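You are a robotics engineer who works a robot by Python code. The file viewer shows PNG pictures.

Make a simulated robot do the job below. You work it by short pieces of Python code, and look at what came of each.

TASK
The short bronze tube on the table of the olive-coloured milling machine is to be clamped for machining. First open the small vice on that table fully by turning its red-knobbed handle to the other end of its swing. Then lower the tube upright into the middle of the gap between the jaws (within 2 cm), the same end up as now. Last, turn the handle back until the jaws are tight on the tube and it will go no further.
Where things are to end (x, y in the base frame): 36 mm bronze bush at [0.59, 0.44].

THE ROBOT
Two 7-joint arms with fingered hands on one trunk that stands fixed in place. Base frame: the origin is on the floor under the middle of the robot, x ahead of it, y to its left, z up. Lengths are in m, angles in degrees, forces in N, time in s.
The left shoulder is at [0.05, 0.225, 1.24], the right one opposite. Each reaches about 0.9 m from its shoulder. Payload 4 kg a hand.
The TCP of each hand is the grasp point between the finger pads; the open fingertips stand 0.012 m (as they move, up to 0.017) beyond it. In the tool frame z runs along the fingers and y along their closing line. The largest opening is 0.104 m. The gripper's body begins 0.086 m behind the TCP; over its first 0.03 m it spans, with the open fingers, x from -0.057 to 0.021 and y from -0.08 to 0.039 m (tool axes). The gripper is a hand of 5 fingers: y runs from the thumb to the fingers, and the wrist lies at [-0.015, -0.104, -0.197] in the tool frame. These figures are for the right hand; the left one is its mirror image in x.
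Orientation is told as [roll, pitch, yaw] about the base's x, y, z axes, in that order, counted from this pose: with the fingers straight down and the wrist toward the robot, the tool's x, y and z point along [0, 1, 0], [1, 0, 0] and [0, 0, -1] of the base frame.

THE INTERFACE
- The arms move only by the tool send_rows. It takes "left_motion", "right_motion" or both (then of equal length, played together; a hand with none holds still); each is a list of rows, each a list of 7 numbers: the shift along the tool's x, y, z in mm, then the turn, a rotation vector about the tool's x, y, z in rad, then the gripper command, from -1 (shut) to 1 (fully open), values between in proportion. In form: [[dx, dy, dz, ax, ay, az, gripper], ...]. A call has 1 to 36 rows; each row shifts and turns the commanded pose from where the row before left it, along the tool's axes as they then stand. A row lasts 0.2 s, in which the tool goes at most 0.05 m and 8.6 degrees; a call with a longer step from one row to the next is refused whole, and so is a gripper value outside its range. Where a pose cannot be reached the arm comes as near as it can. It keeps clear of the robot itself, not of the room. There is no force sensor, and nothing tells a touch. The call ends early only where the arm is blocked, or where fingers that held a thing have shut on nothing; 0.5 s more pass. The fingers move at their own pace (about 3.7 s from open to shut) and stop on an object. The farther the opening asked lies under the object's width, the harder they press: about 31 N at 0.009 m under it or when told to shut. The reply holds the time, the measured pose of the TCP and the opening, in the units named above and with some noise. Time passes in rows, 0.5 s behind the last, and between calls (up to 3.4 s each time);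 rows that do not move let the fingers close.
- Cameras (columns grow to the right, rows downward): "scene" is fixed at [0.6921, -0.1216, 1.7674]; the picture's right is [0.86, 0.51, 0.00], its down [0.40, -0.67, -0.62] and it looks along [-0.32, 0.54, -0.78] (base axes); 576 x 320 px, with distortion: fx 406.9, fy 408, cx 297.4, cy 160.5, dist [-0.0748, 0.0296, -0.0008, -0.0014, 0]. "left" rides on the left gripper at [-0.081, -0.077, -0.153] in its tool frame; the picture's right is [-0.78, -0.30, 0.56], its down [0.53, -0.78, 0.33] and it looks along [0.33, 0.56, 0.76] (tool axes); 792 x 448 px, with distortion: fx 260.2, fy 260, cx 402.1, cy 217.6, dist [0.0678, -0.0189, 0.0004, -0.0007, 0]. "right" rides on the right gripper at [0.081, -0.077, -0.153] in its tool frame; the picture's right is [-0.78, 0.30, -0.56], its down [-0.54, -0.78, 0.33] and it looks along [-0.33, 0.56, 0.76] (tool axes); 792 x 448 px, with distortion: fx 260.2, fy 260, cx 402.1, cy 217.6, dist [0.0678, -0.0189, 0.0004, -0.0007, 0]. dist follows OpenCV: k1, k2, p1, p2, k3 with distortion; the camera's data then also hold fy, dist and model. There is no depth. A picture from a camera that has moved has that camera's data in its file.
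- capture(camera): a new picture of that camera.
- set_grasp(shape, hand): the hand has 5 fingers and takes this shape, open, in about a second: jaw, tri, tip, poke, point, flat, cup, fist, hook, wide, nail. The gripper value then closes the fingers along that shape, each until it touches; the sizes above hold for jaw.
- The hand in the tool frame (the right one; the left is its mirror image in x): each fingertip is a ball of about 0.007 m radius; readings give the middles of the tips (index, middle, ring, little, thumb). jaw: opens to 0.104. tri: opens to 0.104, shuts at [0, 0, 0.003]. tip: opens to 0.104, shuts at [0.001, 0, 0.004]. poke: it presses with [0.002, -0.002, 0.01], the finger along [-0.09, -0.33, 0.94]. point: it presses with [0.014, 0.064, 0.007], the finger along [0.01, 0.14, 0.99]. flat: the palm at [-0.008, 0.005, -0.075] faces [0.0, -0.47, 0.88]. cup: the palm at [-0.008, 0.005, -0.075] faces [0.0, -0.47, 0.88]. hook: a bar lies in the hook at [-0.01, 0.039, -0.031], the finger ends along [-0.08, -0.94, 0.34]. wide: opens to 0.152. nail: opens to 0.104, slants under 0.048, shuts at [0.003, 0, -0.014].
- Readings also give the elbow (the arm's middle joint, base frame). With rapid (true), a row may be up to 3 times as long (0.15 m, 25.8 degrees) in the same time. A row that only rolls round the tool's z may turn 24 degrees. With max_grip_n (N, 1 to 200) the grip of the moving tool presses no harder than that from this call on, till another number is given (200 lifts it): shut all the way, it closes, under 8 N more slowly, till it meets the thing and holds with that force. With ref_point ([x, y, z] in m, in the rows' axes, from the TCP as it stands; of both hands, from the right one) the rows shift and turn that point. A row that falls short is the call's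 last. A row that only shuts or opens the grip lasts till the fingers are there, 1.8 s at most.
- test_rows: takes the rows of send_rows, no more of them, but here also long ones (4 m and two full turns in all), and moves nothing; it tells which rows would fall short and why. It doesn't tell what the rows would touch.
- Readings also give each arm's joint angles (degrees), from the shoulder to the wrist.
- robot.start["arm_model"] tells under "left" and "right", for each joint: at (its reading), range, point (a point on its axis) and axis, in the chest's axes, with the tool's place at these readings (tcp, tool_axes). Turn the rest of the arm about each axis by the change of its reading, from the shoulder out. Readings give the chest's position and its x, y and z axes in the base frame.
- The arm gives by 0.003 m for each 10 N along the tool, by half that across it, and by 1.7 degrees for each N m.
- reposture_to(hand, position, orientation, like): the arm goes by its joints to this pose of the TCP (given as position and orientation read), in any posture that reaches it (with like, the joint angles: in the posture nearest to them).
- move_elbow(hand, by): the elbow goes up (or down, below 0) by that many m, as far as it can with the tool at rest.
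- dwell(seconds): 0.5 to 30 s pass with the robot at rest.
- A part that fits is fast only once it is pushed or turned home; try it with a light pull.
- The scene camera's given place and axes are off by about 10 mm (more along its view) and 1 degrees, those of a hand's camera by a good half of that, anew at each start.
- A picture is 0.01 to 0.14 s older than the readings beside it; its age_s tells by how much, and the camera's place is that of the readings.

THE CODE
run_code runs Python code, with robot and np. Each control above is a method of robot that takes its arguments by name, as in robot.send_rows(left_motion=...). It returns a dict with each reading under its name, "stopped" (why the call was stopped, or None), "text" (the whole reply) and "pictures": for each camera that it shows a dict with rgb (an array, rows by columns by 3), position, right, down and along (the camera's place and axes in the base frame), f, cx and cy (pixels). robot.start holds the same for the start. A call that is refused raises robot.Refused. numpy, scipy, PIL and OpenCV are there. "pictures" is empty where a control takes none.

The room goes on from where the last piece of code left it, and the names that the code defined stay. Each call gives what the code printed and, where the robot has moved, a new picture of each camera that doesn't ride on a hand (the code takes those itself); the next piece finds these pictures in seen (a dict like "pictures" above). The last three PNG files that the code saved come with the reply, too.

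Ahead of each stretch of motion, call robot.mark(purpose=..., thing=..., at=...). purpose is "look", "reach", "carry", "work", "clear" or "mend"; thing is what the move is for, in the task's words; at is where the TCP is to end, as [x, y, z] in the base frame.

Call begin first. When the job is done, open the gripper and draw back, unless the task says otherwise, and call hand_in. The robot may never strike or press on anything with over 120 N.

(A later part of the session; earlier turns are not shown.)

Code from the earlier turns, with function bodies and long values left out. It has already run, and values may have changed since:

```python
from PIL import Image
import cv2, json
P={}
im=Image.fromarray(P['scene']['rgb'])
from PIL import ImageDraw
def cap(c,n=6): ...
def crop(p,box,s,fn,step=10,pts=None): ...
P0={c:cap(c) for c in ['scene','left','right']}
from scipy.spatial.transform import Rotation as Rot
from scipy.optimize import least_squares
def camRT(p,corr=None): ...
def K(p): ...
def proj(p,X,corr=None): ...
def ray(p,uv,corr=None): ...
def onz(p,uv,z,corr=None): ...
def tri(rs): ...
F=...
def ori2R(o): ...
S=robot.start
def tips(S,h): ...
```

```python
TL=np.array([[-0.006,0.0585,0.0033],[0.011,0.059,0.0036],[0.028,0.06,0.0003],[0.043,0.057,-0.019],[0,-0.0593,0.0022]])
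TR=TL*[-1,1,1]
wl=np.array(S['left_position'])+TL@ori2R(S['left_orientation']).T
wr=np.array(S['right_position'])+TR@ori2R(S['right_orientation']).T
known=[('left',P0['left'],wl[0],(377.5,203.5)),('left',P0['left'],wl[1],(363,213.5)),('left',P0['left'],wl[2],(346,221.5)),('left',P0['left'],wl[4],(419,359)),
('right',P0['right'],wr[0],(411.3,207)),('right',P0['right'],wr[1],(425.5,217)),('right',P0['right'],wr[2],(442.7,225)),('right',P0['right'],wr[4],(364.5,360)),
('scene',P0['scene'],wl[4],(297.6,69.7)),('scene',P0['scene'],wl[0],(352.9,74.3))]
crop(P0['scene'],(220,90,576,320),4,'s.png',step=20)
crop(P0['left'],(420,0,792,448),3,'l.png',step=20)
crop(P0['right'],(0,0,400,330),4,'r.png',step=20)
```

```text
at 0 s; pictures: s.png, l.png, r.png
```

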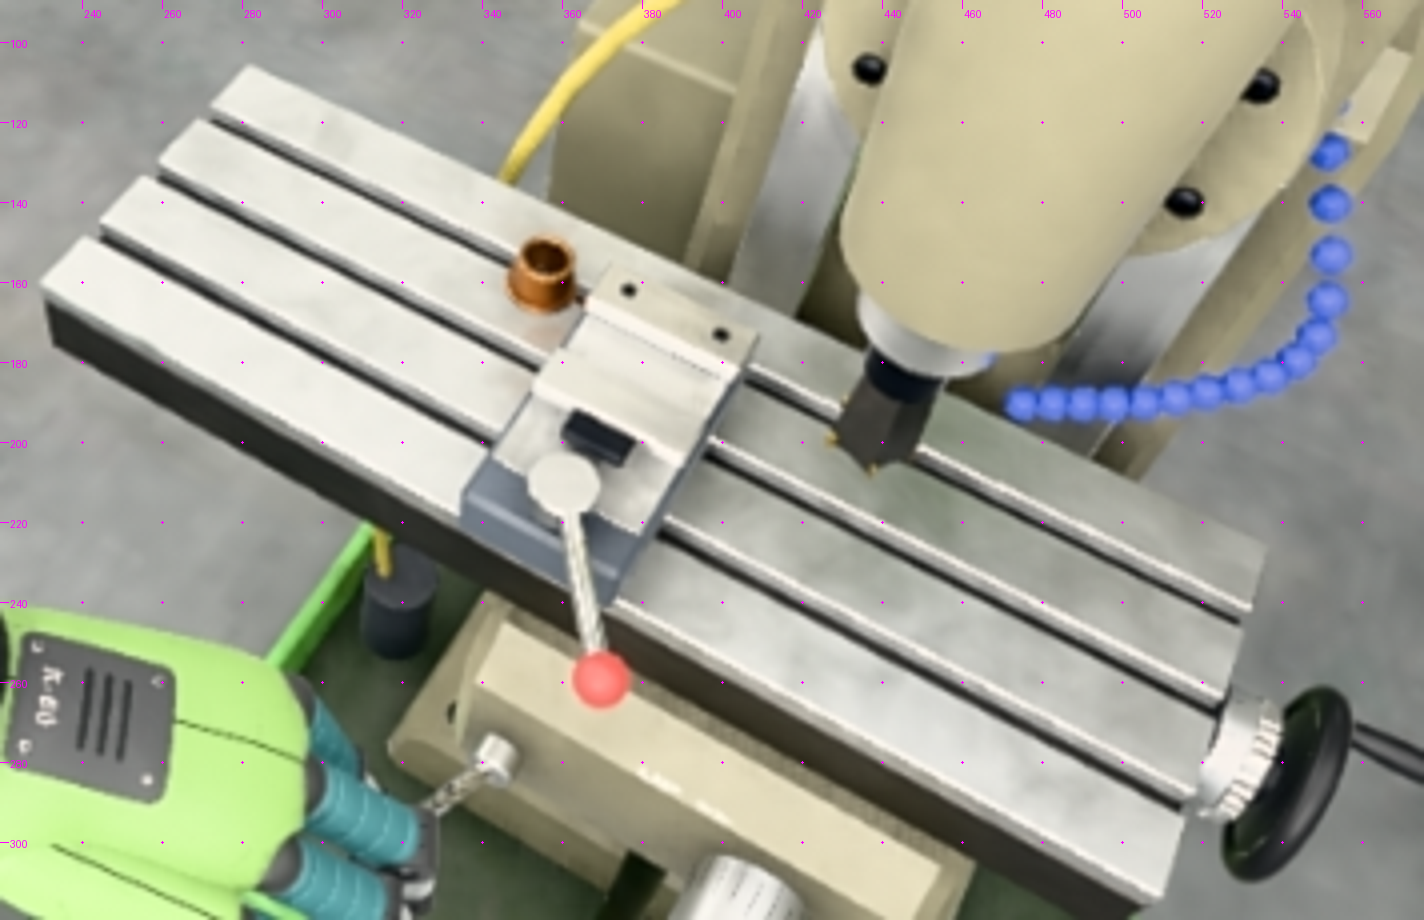

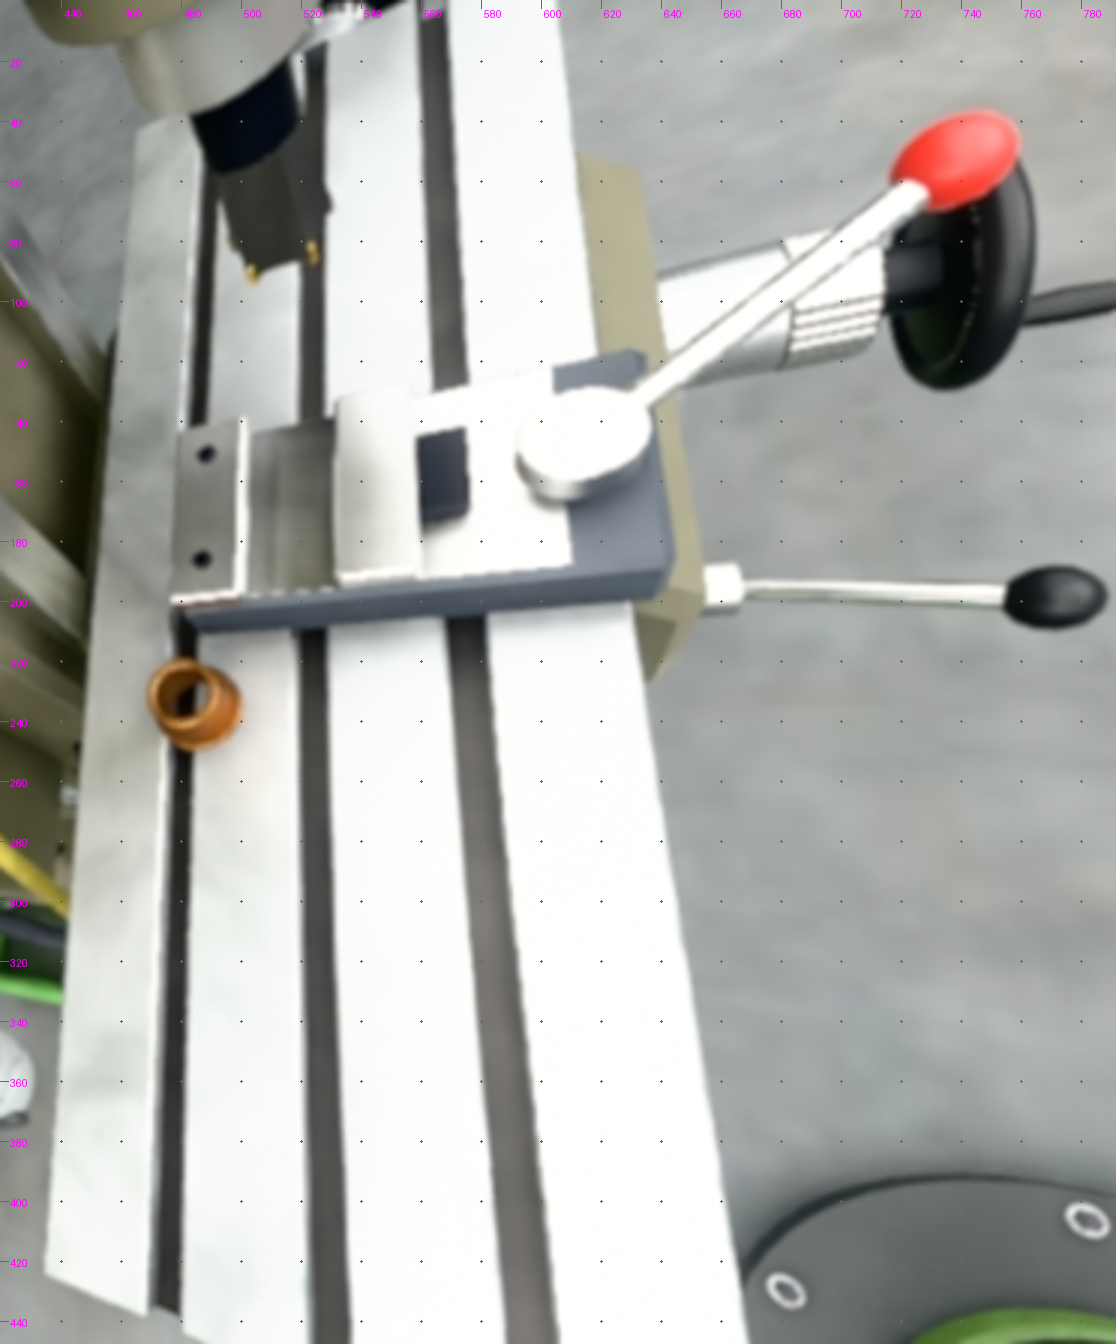

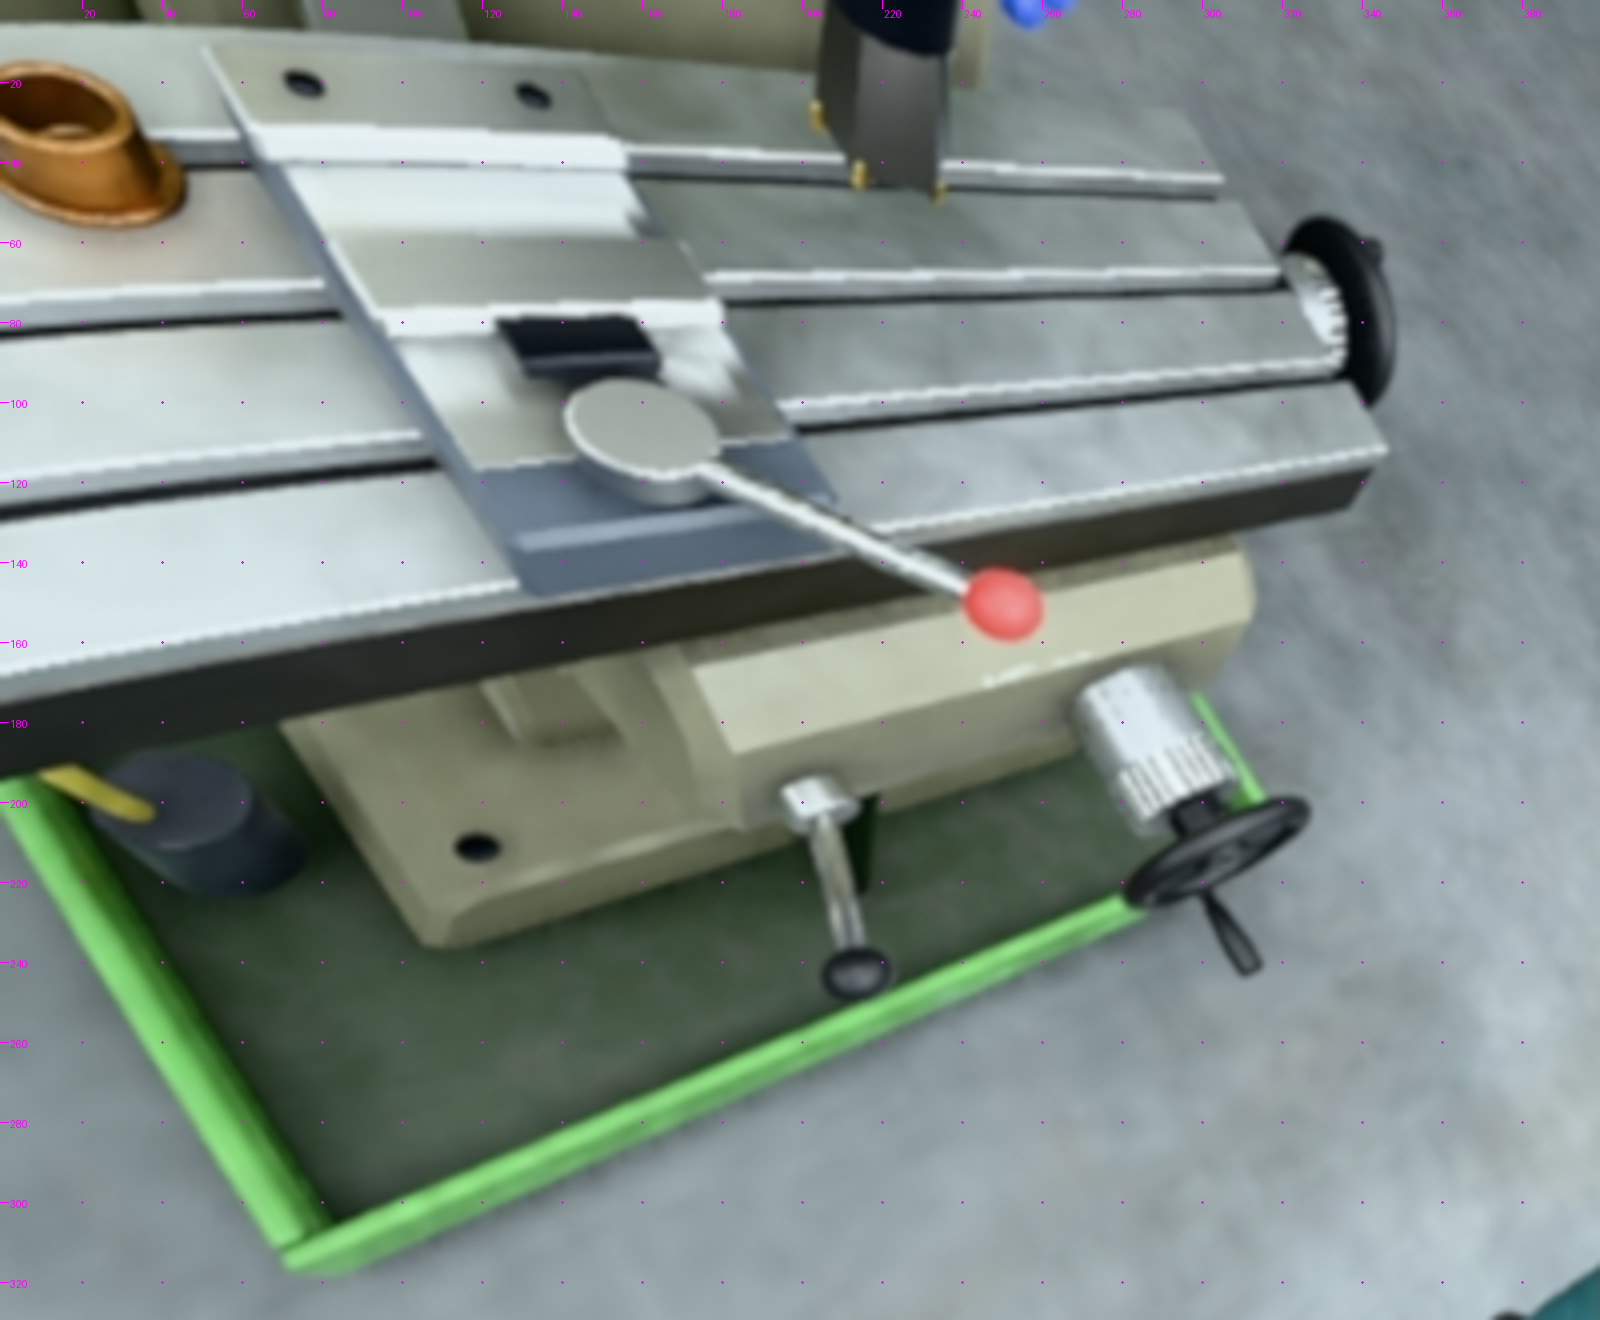

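```python
F.update({
'tabFL':{'scene':(281.5,105.5),'left':(434.7,424)},
'tabFR':{'scene':(536.5,226),'left':(465,43),'right':(294.5,27)},
'tabNR':{'scene':(510,313),'right':(346,111.3)},
'blk':{'left':(771,198.7),'right':(213.7,242.8)},
'fb1':{'left':(782,406.5),'right':(129.2,401.7)},
'fb2':{'left':(681.7,429.7),'right':(40.3,374.3)},
})
obs={k:[(c,P0[c],uv) for c,uv in v.items()] for k,v in F.items()}
cams=['scene','left','right']
def bundle(obs,known,same=[],verbose=True):
    names=list(obs)
    X0=np.array([tri([ray(p,uv) for c,p,uv in obs[k]])[0] for k in names])
    def res(v):
        C={c:v[6*i:6*i+6] for i,c in enumerate(cams)}; X=dict(zip(names,v[18:].reshape(-1,3)))
        r=[]
        for k in names:
            for c,p,uv in obs[k]: r+=list((proj(p,X[k],C[c])[0]-uv)/(0.5 if c=='scene' else 0.8))
        for c,p,w,uv in known: r+=list((proj(p,w,C[c])[0]-uv)/(0.8 if c=='scene' else 1.5))
        r+=list(C['scene']/[.007,.007,.012,.012,.012,.012])
        for c in ['left','right']: r+=list(C[c]/[.004,.004,.006,.007,.007,.007])
        for g in same:
            z=np.array([X[k][2] for k in g]); r+=list((z-z.mean())/0.0005)
        return np.array(r)
    s=least_squares(res,np.r_[np.zeros(18),X0.ravel()],loss='soft_l1',x_scale=0.01)
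    v=s.x; C={c:v[6*i:6*i+6] for i,c in enumerate(cams)}; X=dict(zip(names,v[18:].reshape(-1,3)))
    sd=np.sqrt(np.diag(np.linalg.inv(s.jac.T@s.jac)))[18:].reshape(-1,3)
    if verbose:
        print(C,s.cost)
        for i,k in enumerate(names): print(k,X[k],sd[i],[round(float(np.linalg.norm(proj(p,X[k],C[c])[0]-uv)),1) for c,p,uv in obs[k]])
        print([(proj(p,w,C[c])[0]-uv).round(1) for c,p,w,uv in known])
    return C,X
same=[['tabFL','tabFR','tabNR'],['fixFL','fixFR','fixNL','fixNR','movFL','movFR','movNL','movNR'],['bedNL','bedNR'],['fb1','fb2'],['boltL','boltR']]
C,X=bundle(obs,known,same)
```

```text
{'scene': array([-0.0001,  0.0029, -0.0001, -0.0074,  0.0064, -0.0103]), 'left': array([ 0.0073, -0.0027,  0.0019, -0.0081,  0.0085, -0.0059]), 'right': array([ 0.0054, -0.0027, -0.0028,  0.0057,  0.001 , -0.0029])} 15.964671681767484
knob [0.6491 0.2465 1.0185] [0.0021 0.0019 0.0043] [0.2, 0.3, 0.2]
hub [0.5822 0.3469 1.0057] [0.0017 0.0021 0.0038] [0.3, 0.3, 0.4]
boltL [0.558  0.4926 1.0004] [0.0016 0.0028 0.0038] [0.3, 0.2, 0.3]
boltR [0.6184 0.4908 1.0004] [0.0019 0.0029 0.0039] [0.2, 0.1, 0.3]
tubetop [0.4974 0.5097 0.975 ] [0.0015 0.0033 0.0045] [0.5, 0.3, 0.3]
bedNL [0.537  0.3541 0.9853] [0.0015 0.0021 0.004 ] [0.6, 0.4, 0.7]
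bedNR [0.6299 0.3507 0.9854] [0.002  0.0023 0.004 ] [0.2, 0.2, 0.1]
fixFL [0.5399 0.5081 0.9991] [0.0016 0.0029 0.0037] [0.2, 0.7, 0.3]
fixFR [0.6378 0.5047 0.9989] [0.0021 0.0032 0.0037] [0.4, 1.4, 0.8]
fixNL [0.538  0.4768 0.9991] [0.0015 0.0027 0.0037] [0.4, 0.2, 0.4]
fixNR [0.636  0.474  0.9991] [0.002  0.0028 0.0037] [0.1, 0.2, 0.2]
movFL [0.5399 0.4334 0.999 ] [0.0015 0.0024 0.0037] [0.2, 0.6, 0.3]
movFR [0.6329 0.43   0.9989] [0.0023 0.0025 0.0037] [1.4, 0.7]
movNL [0.5377 0.4043 0.9991] [0.0017 0.0026 0.0037] [0.6, 1.2]
movNR [0.6327 0.4016 0.999 ] [0.002  0.0026 0.0037] [0.7, 0.7]
tabFL [0.2284 0.5857 0.9431] [0.0038 0.0047 0.0061] [0.1, 0.1]
tabFR [0.9528 0.5619 0.9431] [0.0052 0.0051 0.0061] [0.1, 0.5, 0.7]
tabNR [0.945  0.3229 0.943 ] [0.0051 0.0033 0.0061] [0.1, 0.4]
blk [0.567  0.1804 0.8152] [0.0026 0.0022 0.008 ] [0.0, 0.0]
fb1 [ 0.2414 -0.0151  0.0306] [0.0088 0.0056 0.0374] [0.1, 0.1]
fb2 [0.1295 0.2061 0.0306] [0.0112 0.0048 0.0374] [0.2, 0.1]
[array([ 0.7, -0.4]), array([0.4, 0. ]), array([0.3, 0.2]), array([-0.6,  0.5]), array([-0. , -0.2]), array([0.4, 0.2]), array([-0. ,  0.3]), array([ 0.4, -0.8]), array([ 0.1, -0.1]), array([-0.2, -0.1])]
at 0 s; pictures: none, as the robot has not moved
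```

```python
def circ(c,r,n=40):
    a=np.linspace(0,2*np.pi,n,endpoint=False); return np.array(c)+r*np.c_[np.cos(a),np.sin(a),0*a]
tt=X['tubetop']
def tubepts(tt,zb,r=0.018,rf=0.022): return np.r_[circ(tt,r),circ([tt[0],tt[1],zb],rf)]
pts=tubepts(tt,0.945)
crop(P0['scene'],(336,138,376,178),16,'a.png',pts=proj(P0['scene'],pts,C['scene']))
crop(P0['left'],(464,214,504,254),16,'b.png',pts=proj(P0['left'],pts,C['left']))
crop(P0['right'],(0,5,64,69),10,'c.png',pts=proj(P0['right'],pts,C['right']))
Image.fromarray(np.hstack([np.array(Image.open(f)) for f in ['a.png','b.png','c.png']])).save('t.png')
import os
for f in ['a.png','b.png','c.png']: os.remove(f)
print('knob dia',14.4/407*np.dot(X['knob']-P0['scene']['position'],P0['scene']['along']))
# cutter
for nm,v in {'ins1':{'scene':(427.2,199),'left':(523.7,83.7),'right':(214.2,43.2)},'ins2':{'scene':(431,189.5),'left':(503.5,91),'right':(203.5,28.3)},'ins3':{'scene':(437.3,207),'right':(234.5,47.5)}}.items():
    print(nm,tri([ray(P0[c],uv,C[c]) for c,uv in v.items()]))
sp=np.array([0.712,0.45])
pts=np.r_[circ([*sp,1.18],0.06),circ([*sp,1.4],0.06)]
crop(P0['scene'],(376,0,576,220),4,'s.png',step=20,pts=proj(P0['scene'],pts,C['scene']))
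crop(P0['left'],(0,0,600,220),2,'l.png',step=20,pts=proj(P0['left'],pts[:40],C['left']))
```

```text
knob dia 0.028185218104332173
ins1 (array([0.6992, 0.435 , 1.0257]), [np.float64(0.001108124024698197), np.float64(0.0005448839063082859), np.float64(0.0005908349047636299)])
ins2 (array([0.698 , 0.4622, 1.0267]), [np.float64(0.0014266673531245812), np.float64(0.0004385493455698635), np.float64(0.0011060836752917992)])
ins3 (array([0.7257, 0.4265, 1.0268]), [np.float64(0.000692783243687376), np.float64(0.0006927832436873051)])
at 0 s; pictures: t.png, s.png, l.png
```

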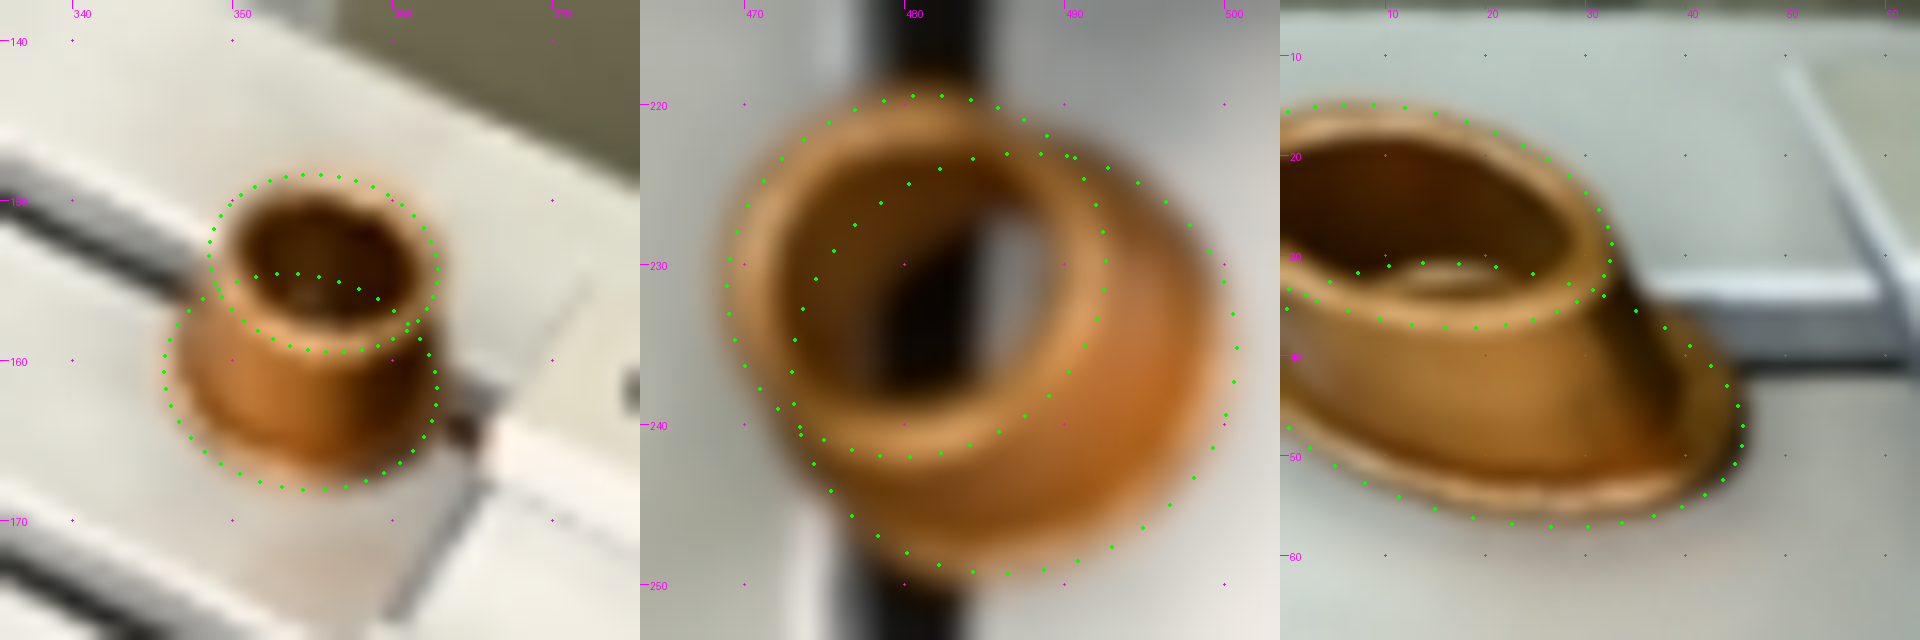

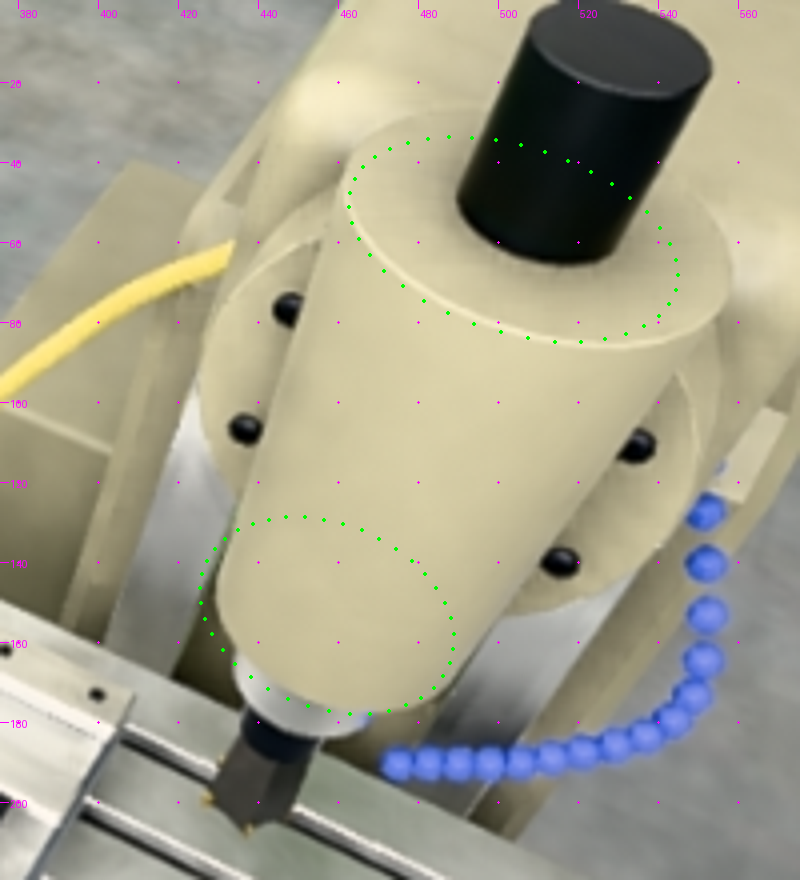

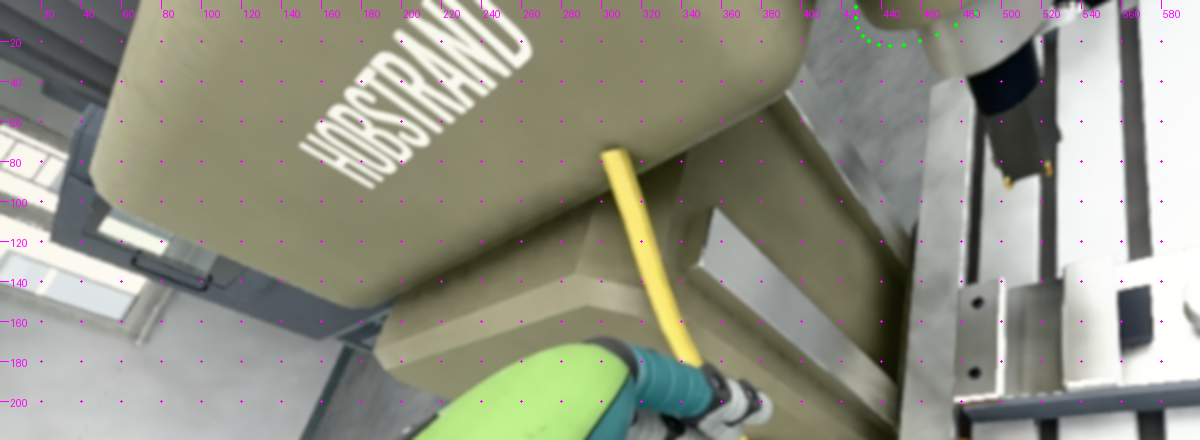

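```python
from scipy.spatial.transform import Slerp
def R2ori(R): return Rot.from_matrix(R@np.array([[0,1,0],[1,0,0],[0,0,-1.]]).T).as_euler('xyz',degrees=True)
cmd={'left':(np.array([0.3988,0.5,1.206]),ori2R([0,0,28])),'right':(np.array([0.5813,0.0,1.2873]),ori2R([0,0,28]))}
def g_of(gap): return float(np.clip(2*gap/0.104-1,-1,1))
def torows(start,poses):
    p,R=start; rows=[]
    for q,Q,g in poses:
        rows.append([*map(float,R.T@(q-p)*1000),*map(float,Rot.from_matrix(R.T@Q).as_rotvec()),float(g)]); p,R=q,Q
    return rows
def bez(ctrl,R0,R1,g0,g1,n,rot_end=1.0):
    from math import comb
    ctrl=np.array(ctrl,float); m=len(ctrl)-1; sl=Slerp([0,1],Rot.from_matrix([R0,R1])); out=[]
    for i in range(1,n+1):
        t=i/n; s=0.35*t+0.65*(3*t*t-2*t**3)
        p=sum(comb(m,k)*s**k*(1-s)**(m-k)*ctrl[k] for k in range(m+1))
        sr=min(1,s/rot_end)
        out.append((p,sl(sr).as_matrix(),g0+(g1-g0)*t))
    return out
HUB=np.array([0.5825,0.347]); KZ=1.0185
RAD=np.linalg.norm(X['knob'][:2]-HUB); A0=np.degrees(np.arctan2(*(X['knob'][:2]-HUB)[::-1])); print(RAD,A0)
def knobpose(a,tilt=30,dy=0,off=np.array([-0.002,0,0.0])):
    ar=np.radians(a); k=np.r_[HUB+RAD*np.array([np.cos(ar),np.sin(ar)]),KZ]
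    b=np.radians(a+180+dy); u=np.array([np.cos(b),np.sin(b),0]); t=np.array([u[1],-u[0],0]); up=np.array([0,0,1.]); T=np.radians(tilt)
    R=np.c_[np.cos(T)*u+np.sin(T)*up,t,np.sin(T)*u-np.cos(T)*up]
    return k-R@off,R
for tilt,dy in [(0,0),(30,0),(30,10),(40,10)]:
    p,R=knobpose(A0,tilt,dy)
    poses=[(p-R[:,2]*0.07,R,0),(p,R,0)]+[(*knobpose(a,tilt,dy),0) for a in np.arange(A0-8,-185,-8)]
    r=robot.test_rows(right_motion=torows(cmd['right'],poses)); print(tilt,dy,R2ori(R),r['text'])
for yw in [45,60,80]:
    poses=[(np.array([0.497,0.51,1.05]),ori2R([0,0,yw]),0),(np.array([0.497,0.51,0.967]),ori2R([0,0,yw]),0),(np.array([0.497,0.51,1.06]),ori2R([0,0,yw]),0),(np.array([0.586,0.44,1.06]),ori2R([0,0,10]),0),(np.array([0.586,0.44,1.01]),ori2R([0,0,10]),0)]
    r=robot.test_rows(left_motion=torows(cmd['left'],poses)); print(yw,r['text'])
```

```text
0.1206021054613254 -56.47661778035621
0 0 [ 0.      0.     33.5234] right hand would fall short: row 9, 10, 11, 12, 13, 14, 15, 16, 17, 18 (row 9: the arm would meet the robot's body; short by 0.011 m and 6.0 degrees; no clear posture reaches the last pose from here)
right fingertips at the last pose, as now bent (base frame): [[0.465, 0.299, 1.015], [0.448, 0.299, 1.014], [0.432, 0.3, 1.018], [0.417, 0.303, 1.037], [0.469, 0.416, 1.016]]
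30 0 [30.      0.     33.5234] right hand would fall short: row 12, 13, 14, 15, 16, 17, 18 (row 12: joint 2 at its end (1 is at the shoulder); short by 0.003 m and 2.0 degrees; no clear posture reaches the last pose from here)
right fingertips at the last pose, as now bent (base frame): [[0.466, 0.298, 1.02], [0.452, 0.298, 1.01], [0.435, 0.299, 1.005], [0.413, 0.303, 1.014], [0.47, 0.415, 1.017]]
30 10 [30.      0.     43.5234] right hand would fall short: row 1, 2, 13, 14, 15, 16, 17, 18 (row 1: joint 2 at its end (1 is at the shoulder); short by 0.011 m and 1.0 degrees; no clear posture reaches the last pose from here)
right fingertips at the last pose, as now bent (base frame): [[0.475, 0.299, 1.02], [0.461, 0.297, 1.011], [0.445, 0.295, 1.006], [0.422, 0.295, 1.015], [0.459, 0.415, 1.018]]
40 10 [40.      0.     43.5234] right hand would fall short: row 1, 2, 14, 15, 16, 17, 18 (row 1: the arm is stretched; short by 0.027 m and 4.0 degrees; no clear posture reaches the last pose from here)
right fingertips at the last pose, as now bent (base frame): [[0.475, 0.299, 1.021], [0.463, 0.297, 1.01], [0.448, 0.296, 1.002], [0.424, 0.295, 1.007], [0.459, 0.415, 1.018]]
45 every row is in reach
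left fingertips at the last pose, as now bent (base frame): [[0.644, 0.444, 1.007], [0.642, 0.461, 1.006], [0.64, 0.478, 1.01], [0.635, 0.492, 1.029], [0.528, 0.43, 1.008]]
60 every row is in reach
left fingertips at the last pose, as now bent (base frame): [[0.644, 0.444, 1.007], [0.642, 0.461, 1.006], [0.64, 0.478, 1.01], [0.635, 0.492, 1.029], [0.528, 0.43, 1.008]]
80 every row is in reach
left fingertips at the last pose, as now bent (base frame): [[0.644, 0.444, 1.007], [0.642, 0.461, 1.006], [0.64, 0.478, 1.01], [0.635, 0.492, 1.029], [0.528, 0.43, 1.008]]
at 0 s; pictures: scene
```

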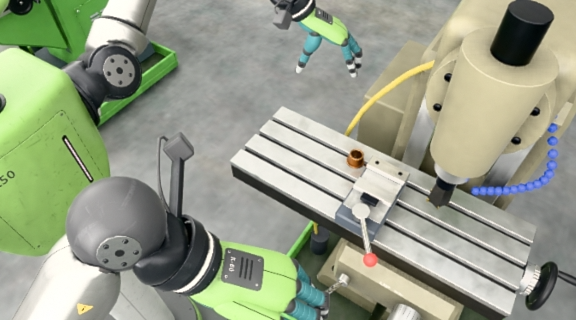

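```python
for t0,t1,d0,d1 in [(35,35,0,0),(40,40,0,0),(45,45,-5,-5),(35,55,0,20),(35,35,0,30),(35,45,-5,35),(40,60,-5,30)]:
    p,R=knobpose(A0,t0,d0)
    al=np.arange(A0-8,-185,-8)
    poses=[(p-R[:,2]*0.06,R,0),(p,R,0)]+[(*knobpose(a,t0+(t1-t0)*(A0-a)/120,d0+(d1-d0)*(A0-a)/120),0) for a in al]
    r=robot.test_rows(right_motion=torows(cmd['right'],poses)); print(t0,t1,d0,d1,r['text'].split('\n')[0])
print(dict(zip(range(3,30),al.round())))
print(r.keys())
```

```text
35 35 0 0 right hand would fall short: row 13, 14, 15, 16, 17, 18 (row 13: joint 2 at its end (1 is at the shoulder); short by 0.017 m and 8.0 degrees; no clear posture reaches the last pose from here)
40 40 0 0 right hand would fall short: row 13, 14, 15, 16, 17, 18 (row 13: joint 2 at its end (1 is at the shoulder); short by 0.014 m and 7.0 degrees; no clear posture reaches the last pose from here)
45 45 -5 -5 right hand would fall short: row 12, 13, 14, 15, 16, 17, 18 (row 12: the arm would meet the robot's body; short by 0.003 m and 2.0 degrees; no clear posture reaches the last pose from here)
35 55 0 20 right hand would fall short: row 14, 15, 16, 17, 18 (row 14: the arm would meet the robot's body; short by 0.006 m and 3.0 degrees; no clear posture reaches the last pose from here)
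35 35 0 30 right hand would fall short: row 14, 15, 16, 17, 18 (row 14: the arm would meet the robot's body; short by 0.003 m and 1.0 degrees; no clear posture reaches the last pose from here)
35 45 -5 35 right hand would fall short: row 15, 16, 17, 18 (row 15: joint 2 at its end (1 is at the shoulder); short by 0.008 m and 3.0 degrees; no clear posture reaches the last pose from here)
40 60 -5 30 right hand would fall short: row 15, 16, 17, 18 (row 15: the arm would meet the robot's body; short by 0.012 m and 4.0 degrees; no clear posture reaches the last pose from here)
{3: np.float64(-64.0), 4: np.float64(-72.0), 5: np.float64(-80.0), 6: np.float64(-88.0), 7: np.float64(-96.0), 8: np.float64(-104.0), 9: np.float64(-112.0), 10: np.float64(-120.0), 11: np.float64(-128.0), 12: np.float64(-136.0), 13: np.float64(-144.0), 14: np.float64(-152.0), 15: np.float64(-160.0), 16: np.float64(-168.0), 17: np.float64(-176.0), 18: np.float64(-184.0)}
dict_keys(['stopped', 'text', 'right hand would fall short', 'right fingertips at the last pose, as now bent (base frame)', 'pictures'])
at 0 s; pictures: scene
```

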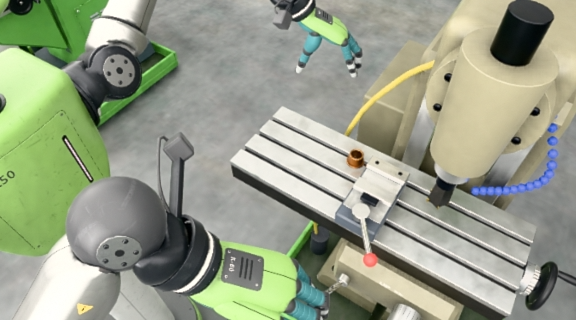

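```python
last={}
def go(hand,poses,**kw):
    rows=torows(cmd[hand],poses)
    r=robot.send_rows(**{hand+'_motion':rows},**kw)
    cmd[hand]=(poses[-1][0],poses[-1][1]); last[hand]=r
    p=np.array(r[hand+'_position']); R=ori2R(r[hand+'_orientation'])
    print('stopped',r['stopped'],'t',r['clock'],'pos',p,'err mm',((p-cmd[hand][0])*1000).round(1),'tool',(cmd[hand][1].T@(p-cmd[hand][0])*1000).round(1),'rot',np.degrees(Rot.from_matrix(cmd[hand][1].T@R).as_rotvec()).round(1),'gap',r[hand+'_finger_gap'])
    print(' tips',r[hand+'_fingertips'],'joints',r[hand+'_joint angles'],'elbow',r[hand+'_elbow'])
    return r
TILT=35
pk,Rk=knobpose(A0,TILT)
pre=pk-Rk[:,2]*0.04
poses=bez([cmd['right'][0],pre-Rk[:,2]*0.09,pre],cmd['right'][1],Rk,1,g_of(0.056),11)
print(robot.test_rows(right_motion=torows(cmd['right'],poses))['text'])
robot.mark(purpose='reach',thing='red-knobbed handle of the vice',at=pk.tolist())
r=go('right',poses)
P1={c:cap(c) for c in cams}
Image.fromarray(P1['right']['rgb']).resize((1584,896),Image.LANCZOS).save('r.png')
allp=np.array(list(X.values()))
crop(P1['right'],(0,60,500,400),3,'r2.png',step=20,pts=proj(P1['right'],allp[:15],C['right']))
Image.fromarray(P1['left']['rgb']).resize((1584,896),Image.LANCZOS).save('l.png')
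```

```text
every row is in reach
right fingertips at the last pose, as now bent (base frame): [[0.705, 0.266, 1.053], [0.713, 0.256, 1.043], [0.722, 0.242, 1.036], [0.733, 0.222, 1.043], [0.611, 0.197, 1.051]]
stopped None t 2.7 pos [0.659  0.2294 1.0518] err mm [-1.9  0.7 -0.6] tool [ 1.  -1.2  1.4] rot [0.2 0.  0.3] gap 0.0583
 tips [[0.0053, 0.036, 0.0043], [-0.0116, 0.0345, 0.0034], [-0.0266, 0.036, -0.0009], [-0.043, 0.0381, -0.012], [0.0004, -0.0368, 0.0032]] joints [82.3, -10.0, -76.1, 34.5, 100.1, -50.0, 12.4] elbow [0.3905, -0.1456, 1.1986]
at 3 s; pictures: scene, r.png, r2.png, l.png
```

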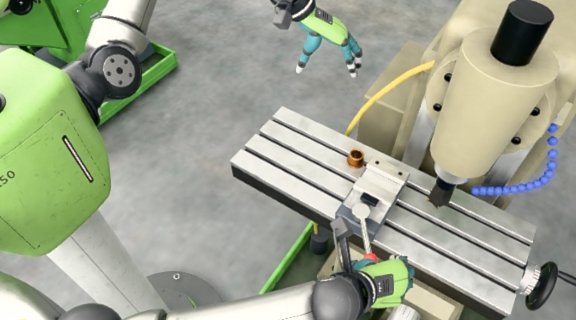

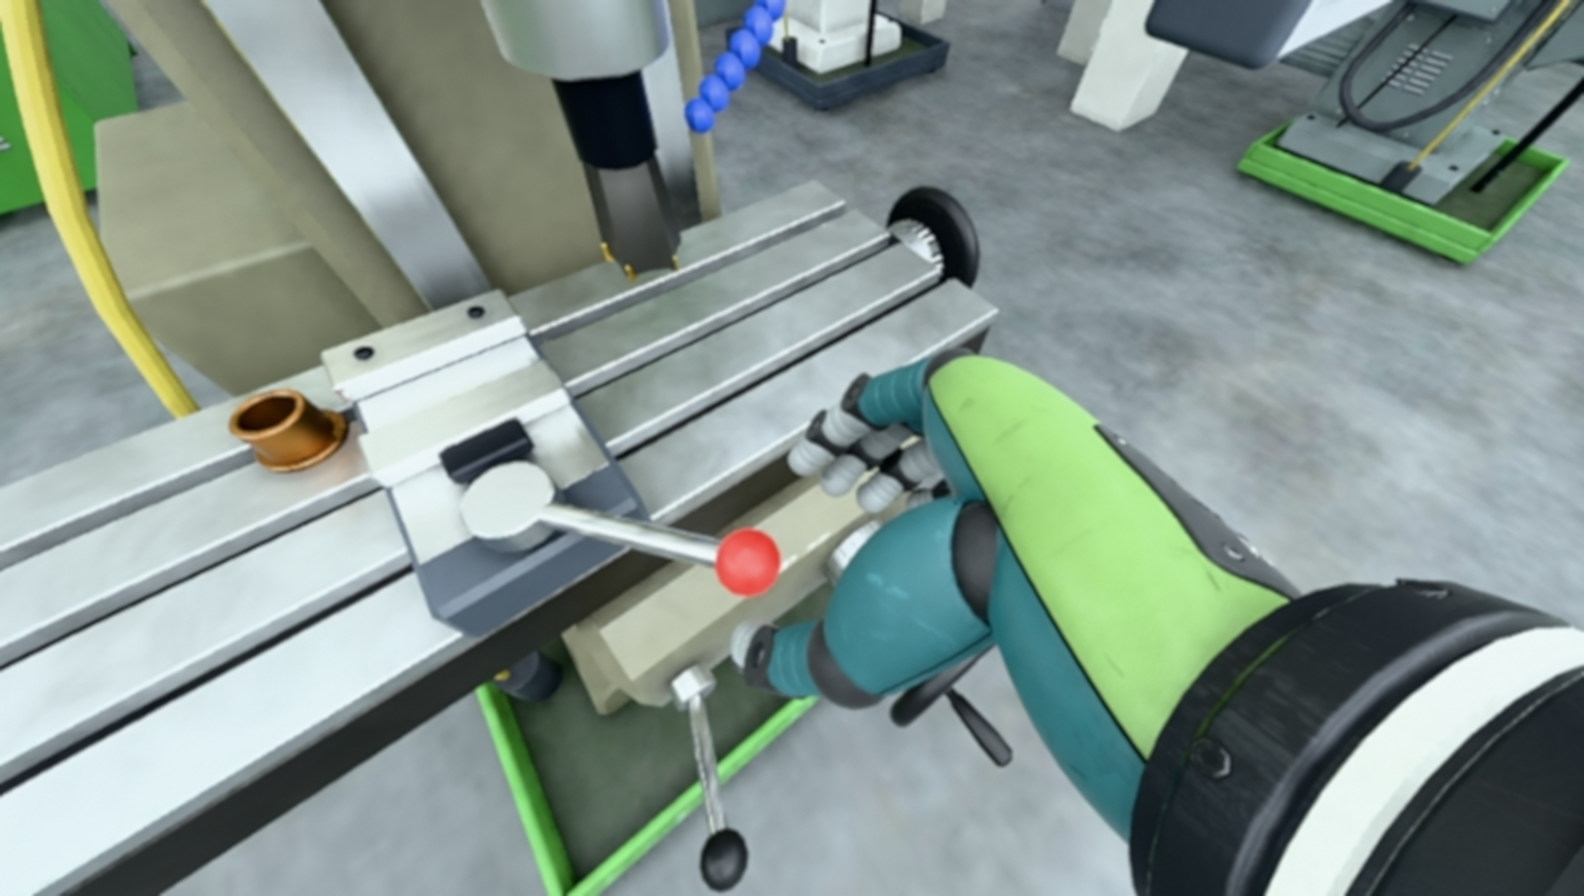

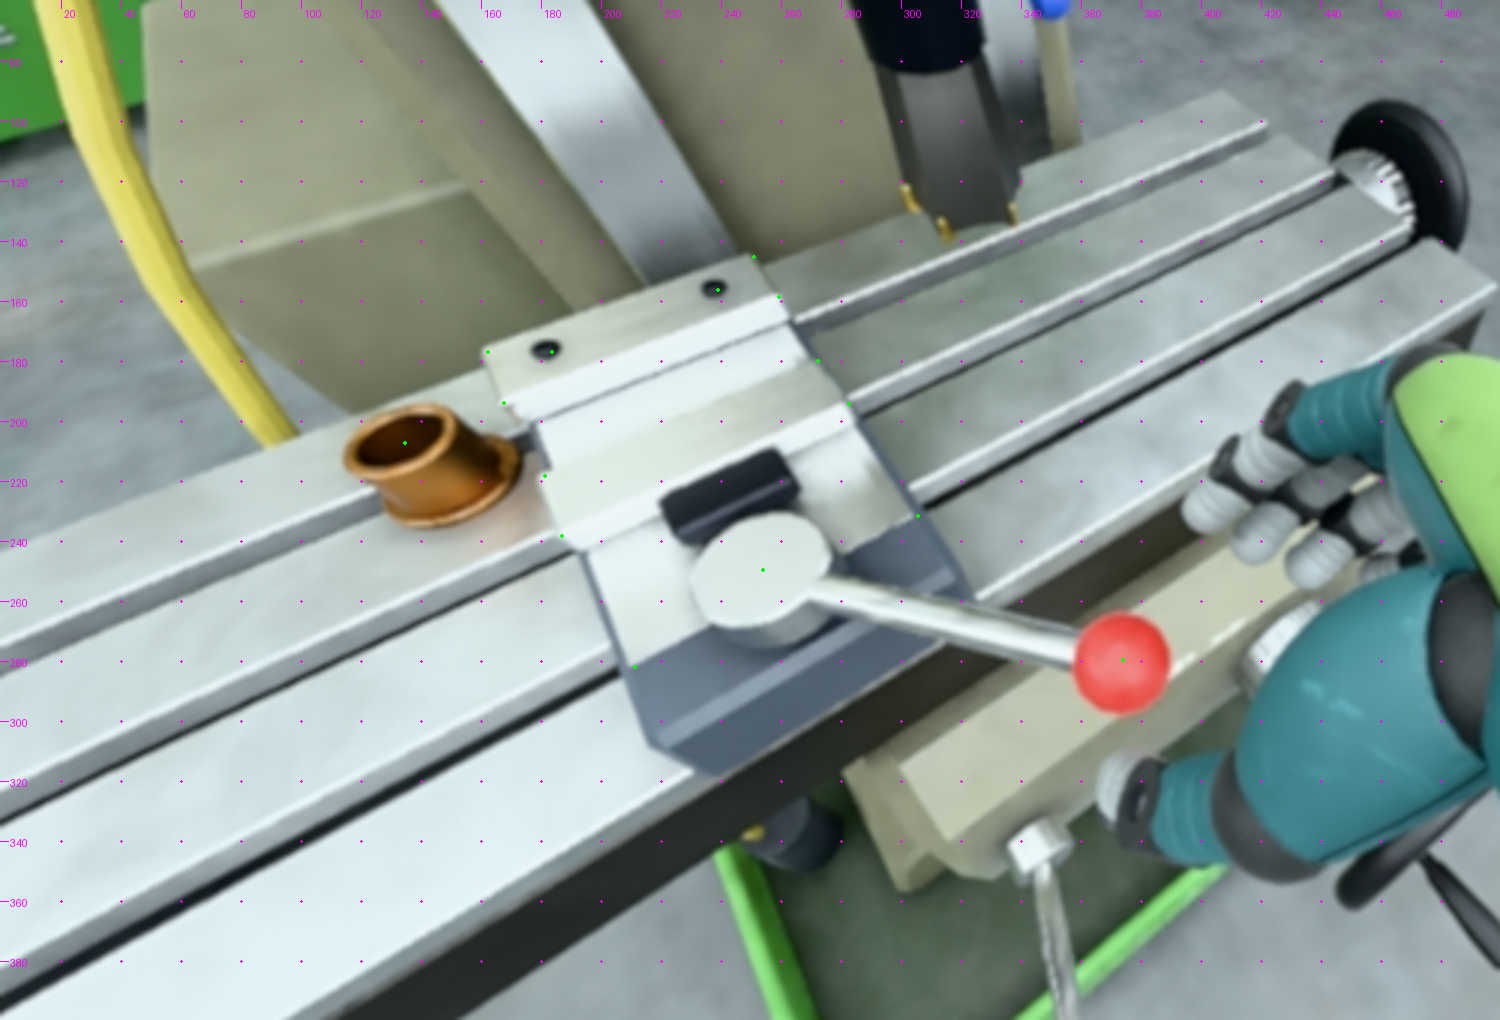

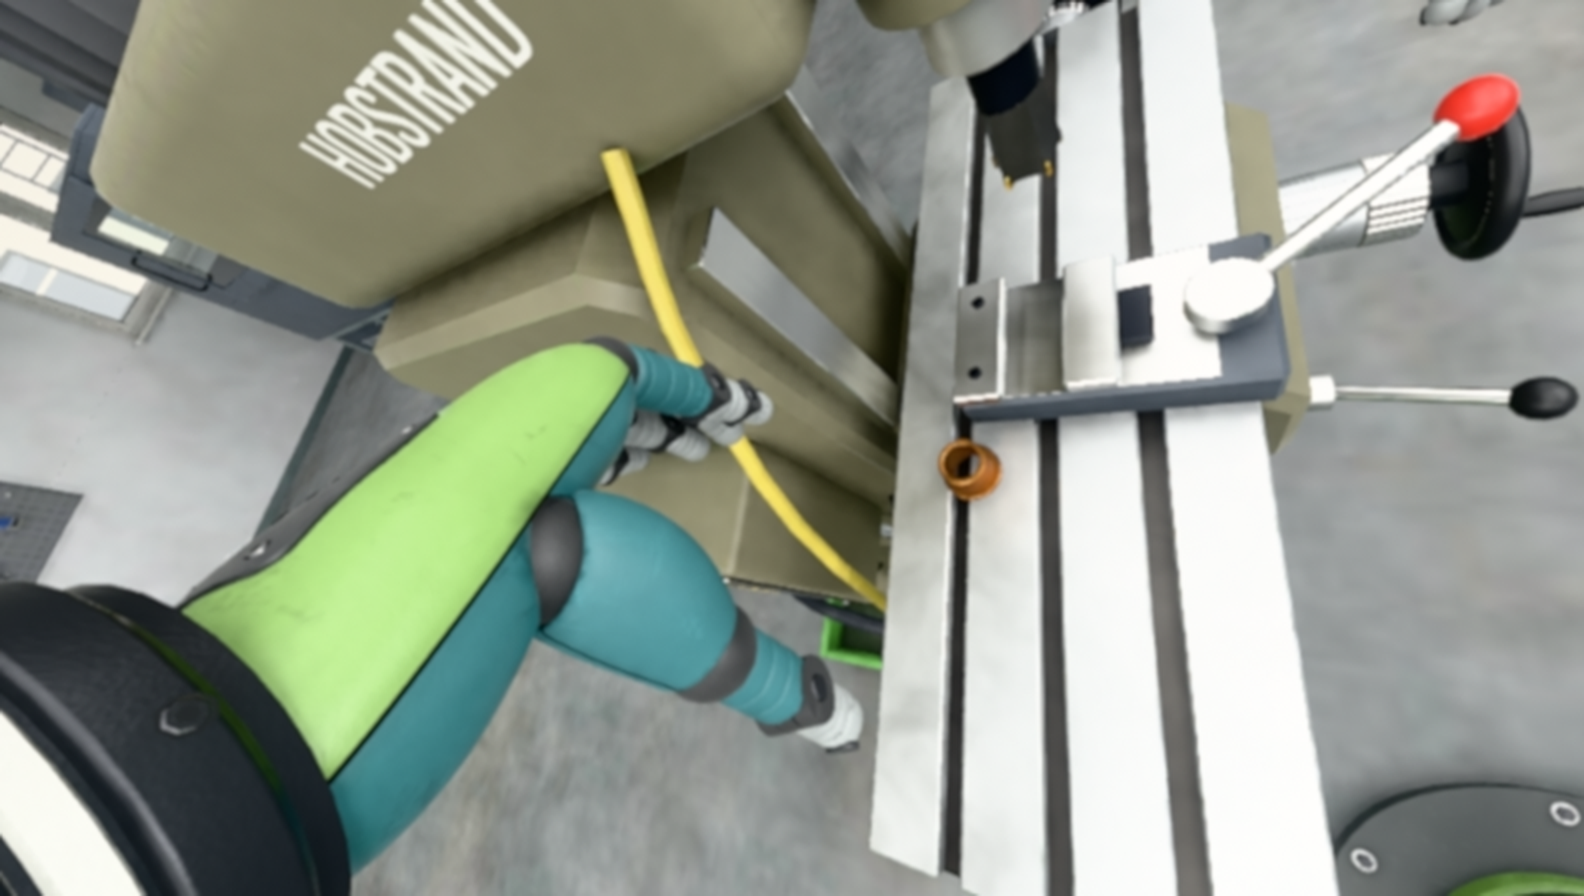

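```python
rr=[robot.capture(camera='right') for _ in range(4)]
print(rr[0].keys()); print([q['pictures']['right']['position'] for q in rr])
def redc(p):
    a=p['rgb'].astype(int); m=((a[...,0]-a[...,1]>60)&(a[...,0]-a[...,2]>60)&(abs(a[...,1]-a[...,2])<30)).astype(np.uint8)
    n,l,st,ce=cv2.connectedComponentsWithStats(m); i=1+np.argmax(st[1:,4]); return ce[i],st[i,4]
print(redc(P1['right']),[redc(P0[c]) for c in cams])
new={'knob':tuple(redc(P1['right'])[0]),'hub':(253,249.7),'boltL':(181.5,176),'boltR':(237.5,155.7),'tubetop':(133,206.5),'bedNL':(209.7,282.3),'bedNR':(304.5,231),'fixFL':(160,175.5),'fixFR':(249.5,144.3),'fixNL':(166.5,193.5),'fixNR':(259,157.5),'movNR':(282,193.5),'tabFR':(407,90),'tabNR':(498,155)}
for k,uv in new.items(): obs[k].append(('right',P1['right'],uv))
C,X=bundle(obs,known,same)
```

```text
dict_keys(['stopped', 'text', 'taken', 'pictures'])
[array([0.6065, 0.1698, 1.2246]), array([0.6065, 0.1698, 1.2246]), array([0.6065, 0.1698, 1.2246]), array([0.6065, 0.1698, 1.2246])]
(array([373.4169, 280.8483]), np.int32(890)) [(array([369.8246, 259.4737]), np.int32(171)), (array([739.3774,  52.3164]), np.int32(983)), (array([250.2776, 150.6833]), np.int32(281))]
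{'scene': array([-0.0007,  0.0043,  0.0019, -0.0054,  0.0069, -0.0092]), 'left': array([ 0.0069, -0.0026,  0.001 , -0.0059,  0.011 , -0.0059]), 'right': array([ 0.0057, -0.0025, -0.0026,  0.0065,  0.0002, -0.0024])} 19.38293303587327
knob [0.6481 0.2452 1.0207] [0.001  0.0012 0.0025] [0.4, 0.0, 0.3, 0.6]
hub [0.5818 0.3457 1.0077] [0.0008 0.0014 0.002 ] [0.2, 0.3, 0.5, 0.2]
boltL [0.5575 0.4907 1.0032] [0.0008 0.0017 0.0016] [0.2, 0.1, 0.6, 0.3]
boltR [0.6176 0.4887 1.0031] [0.0009 0.0018 0.0016] [0.2, 0.2, 0.4, 0.2]
tubetop [0.4974 0.508  0.9776] [0.0009 0.0019 0.0019] [0.5, 0.5, 0.4, 0.3]
bedNL [0.5366 0.3528 0.9878] [0.0009 0.0014 0.002 ] [0.6, 0.5, 0.8, 0.1]
bedNR [0.6292 0.3495 0.988 ] [0.0009 0.0015 0.002 ] [0.1, 0.4, 0.1, 0.3]
fixFL [0.5395 0.5065 1.0017] [0.0009 0.0018 0.0016] [0.3, 0.6, 0.4, 0.9]
fixFR [0.637  0.5028 1.0015] [0.001  0.002  0.0016] [0.4, 1.3, 0.9, 0.3]
fixNL [0.5378 0.4751 1.0016] [0.0008 0.0016 0.0016] [0.4, 0.1, 0.2, 0.2]
fixNR [0.6356 0.4722 1.0016] [0.001  0.0018 0.0016] [0.1, 0.2, 0.5, 0.6]
movFL [0.5396 0.4319 1.0015] [0.0009 0.0015 0.0016] [0.2, 0.6, 0.4]
movFR [0.6321 0.4284 1.0014] [0.0017 0.0017 0.0016] [1.4, 0.7]
movNL [0.5373 0.4028 1.0016] [0.0012 0.0019 0.0016] [0.6, 1.1]
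movNR [0.6321 0.4002 1.0016] [0.001  0.0016 0.0016] [0.7, 0.6, 0.3]
tabFL [0.2297 0.5841 0.9457] [0.0024 0.0028 0.003 ] [0.2, 0.2]
tabFR [0.9506 0.5593 0.9457] [0.0026 0.0033 0.0029] [0.2, 0.8, 0.9, 0.0]
tabNR [0.9421 0.3212 0.9456] [0.0027 0.0021 0.003 ] [0.2, 0.4, 0.8]
blk [0.5662 0.1797 0.8194] [0.0016 0.0018 0.005 ] [0.1, 0.2]
fb1 [ 0.2437 -0.0136  0.0456] [0.0051 0.0035 0.0244] [0.2, 0.1]
fb2 [0.1331 0.2056 0.0456] [0.0068 0.004  0.0244] [0.3, 0.2]
[array([0.6, 0. ]), array([0.4, 0.5]), array([0.3, 0.6]), array([-0.6,  0.1]), array([-0.1, -0.3]), array([0.4, 0.1]), array([-0. ,  0.3]), array([ 0.3, -0.8]), array([ 0.1, -0. ]), array([-0. , -0.1])]
at 3 s; pictures: none, as the robot has not moved
```

```python
HUB=np.array([0.5823,0.3460]); KZ=1.0200; k0=np.array([0.6483,0.2455])
RAD=np.linalg.norm(k0-HUB); A0=np.degrees(np.arctan2(*(k0-HUB)[::-1])); print(RAD,A0)
OFF=np.array([-0.002,0,0.0015])
def kp(a,tilt=TILT,dy=0): return knobpose(a,tilt,dy,OFF)
pk,Rk=kp(A0)
GK=g_of(0.016)
poses=bez([cmd['right'][0],pk],cmd['right'][1],Rk,g_of(0.056),g_of(0.042),4)+[(pk,Rk,GK)]
r=go('right',poses)
P2={c:cap(c,3) for c in cams}
crop(P2['right'],(200,160,520,380),4,'r.png',step=20)
crop(P2['left'],(455,0,792,265),4,'l.png',step=20)
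```

```text
0.12023414656411043 -56.706436729153346
stopped None t 5.2 pos [0.6454 0.2458 1.0215] err mm [-2.5 -0.4 -0.9] tool [ 0.4 -2.3  1.3] rot [ 0.5 -0.1 -0. ] gap 0.023
 tips [[0.0062, 0.0171, 0.0029], [-0.0111, 0.017, 0.0022], [-0.0276, 0.0151, -0.0001], [-0.0421, 0.0164, -0.0121], [0.0005, -0.017, 0.0019]] joints [80.8, -10.9, -81.4, 35.6, 102.5, -45.7, 13.6] elbow [0.3859, -0.1376, 1.1857]
at 5 s; pictures: scene, r.png, l.png
```

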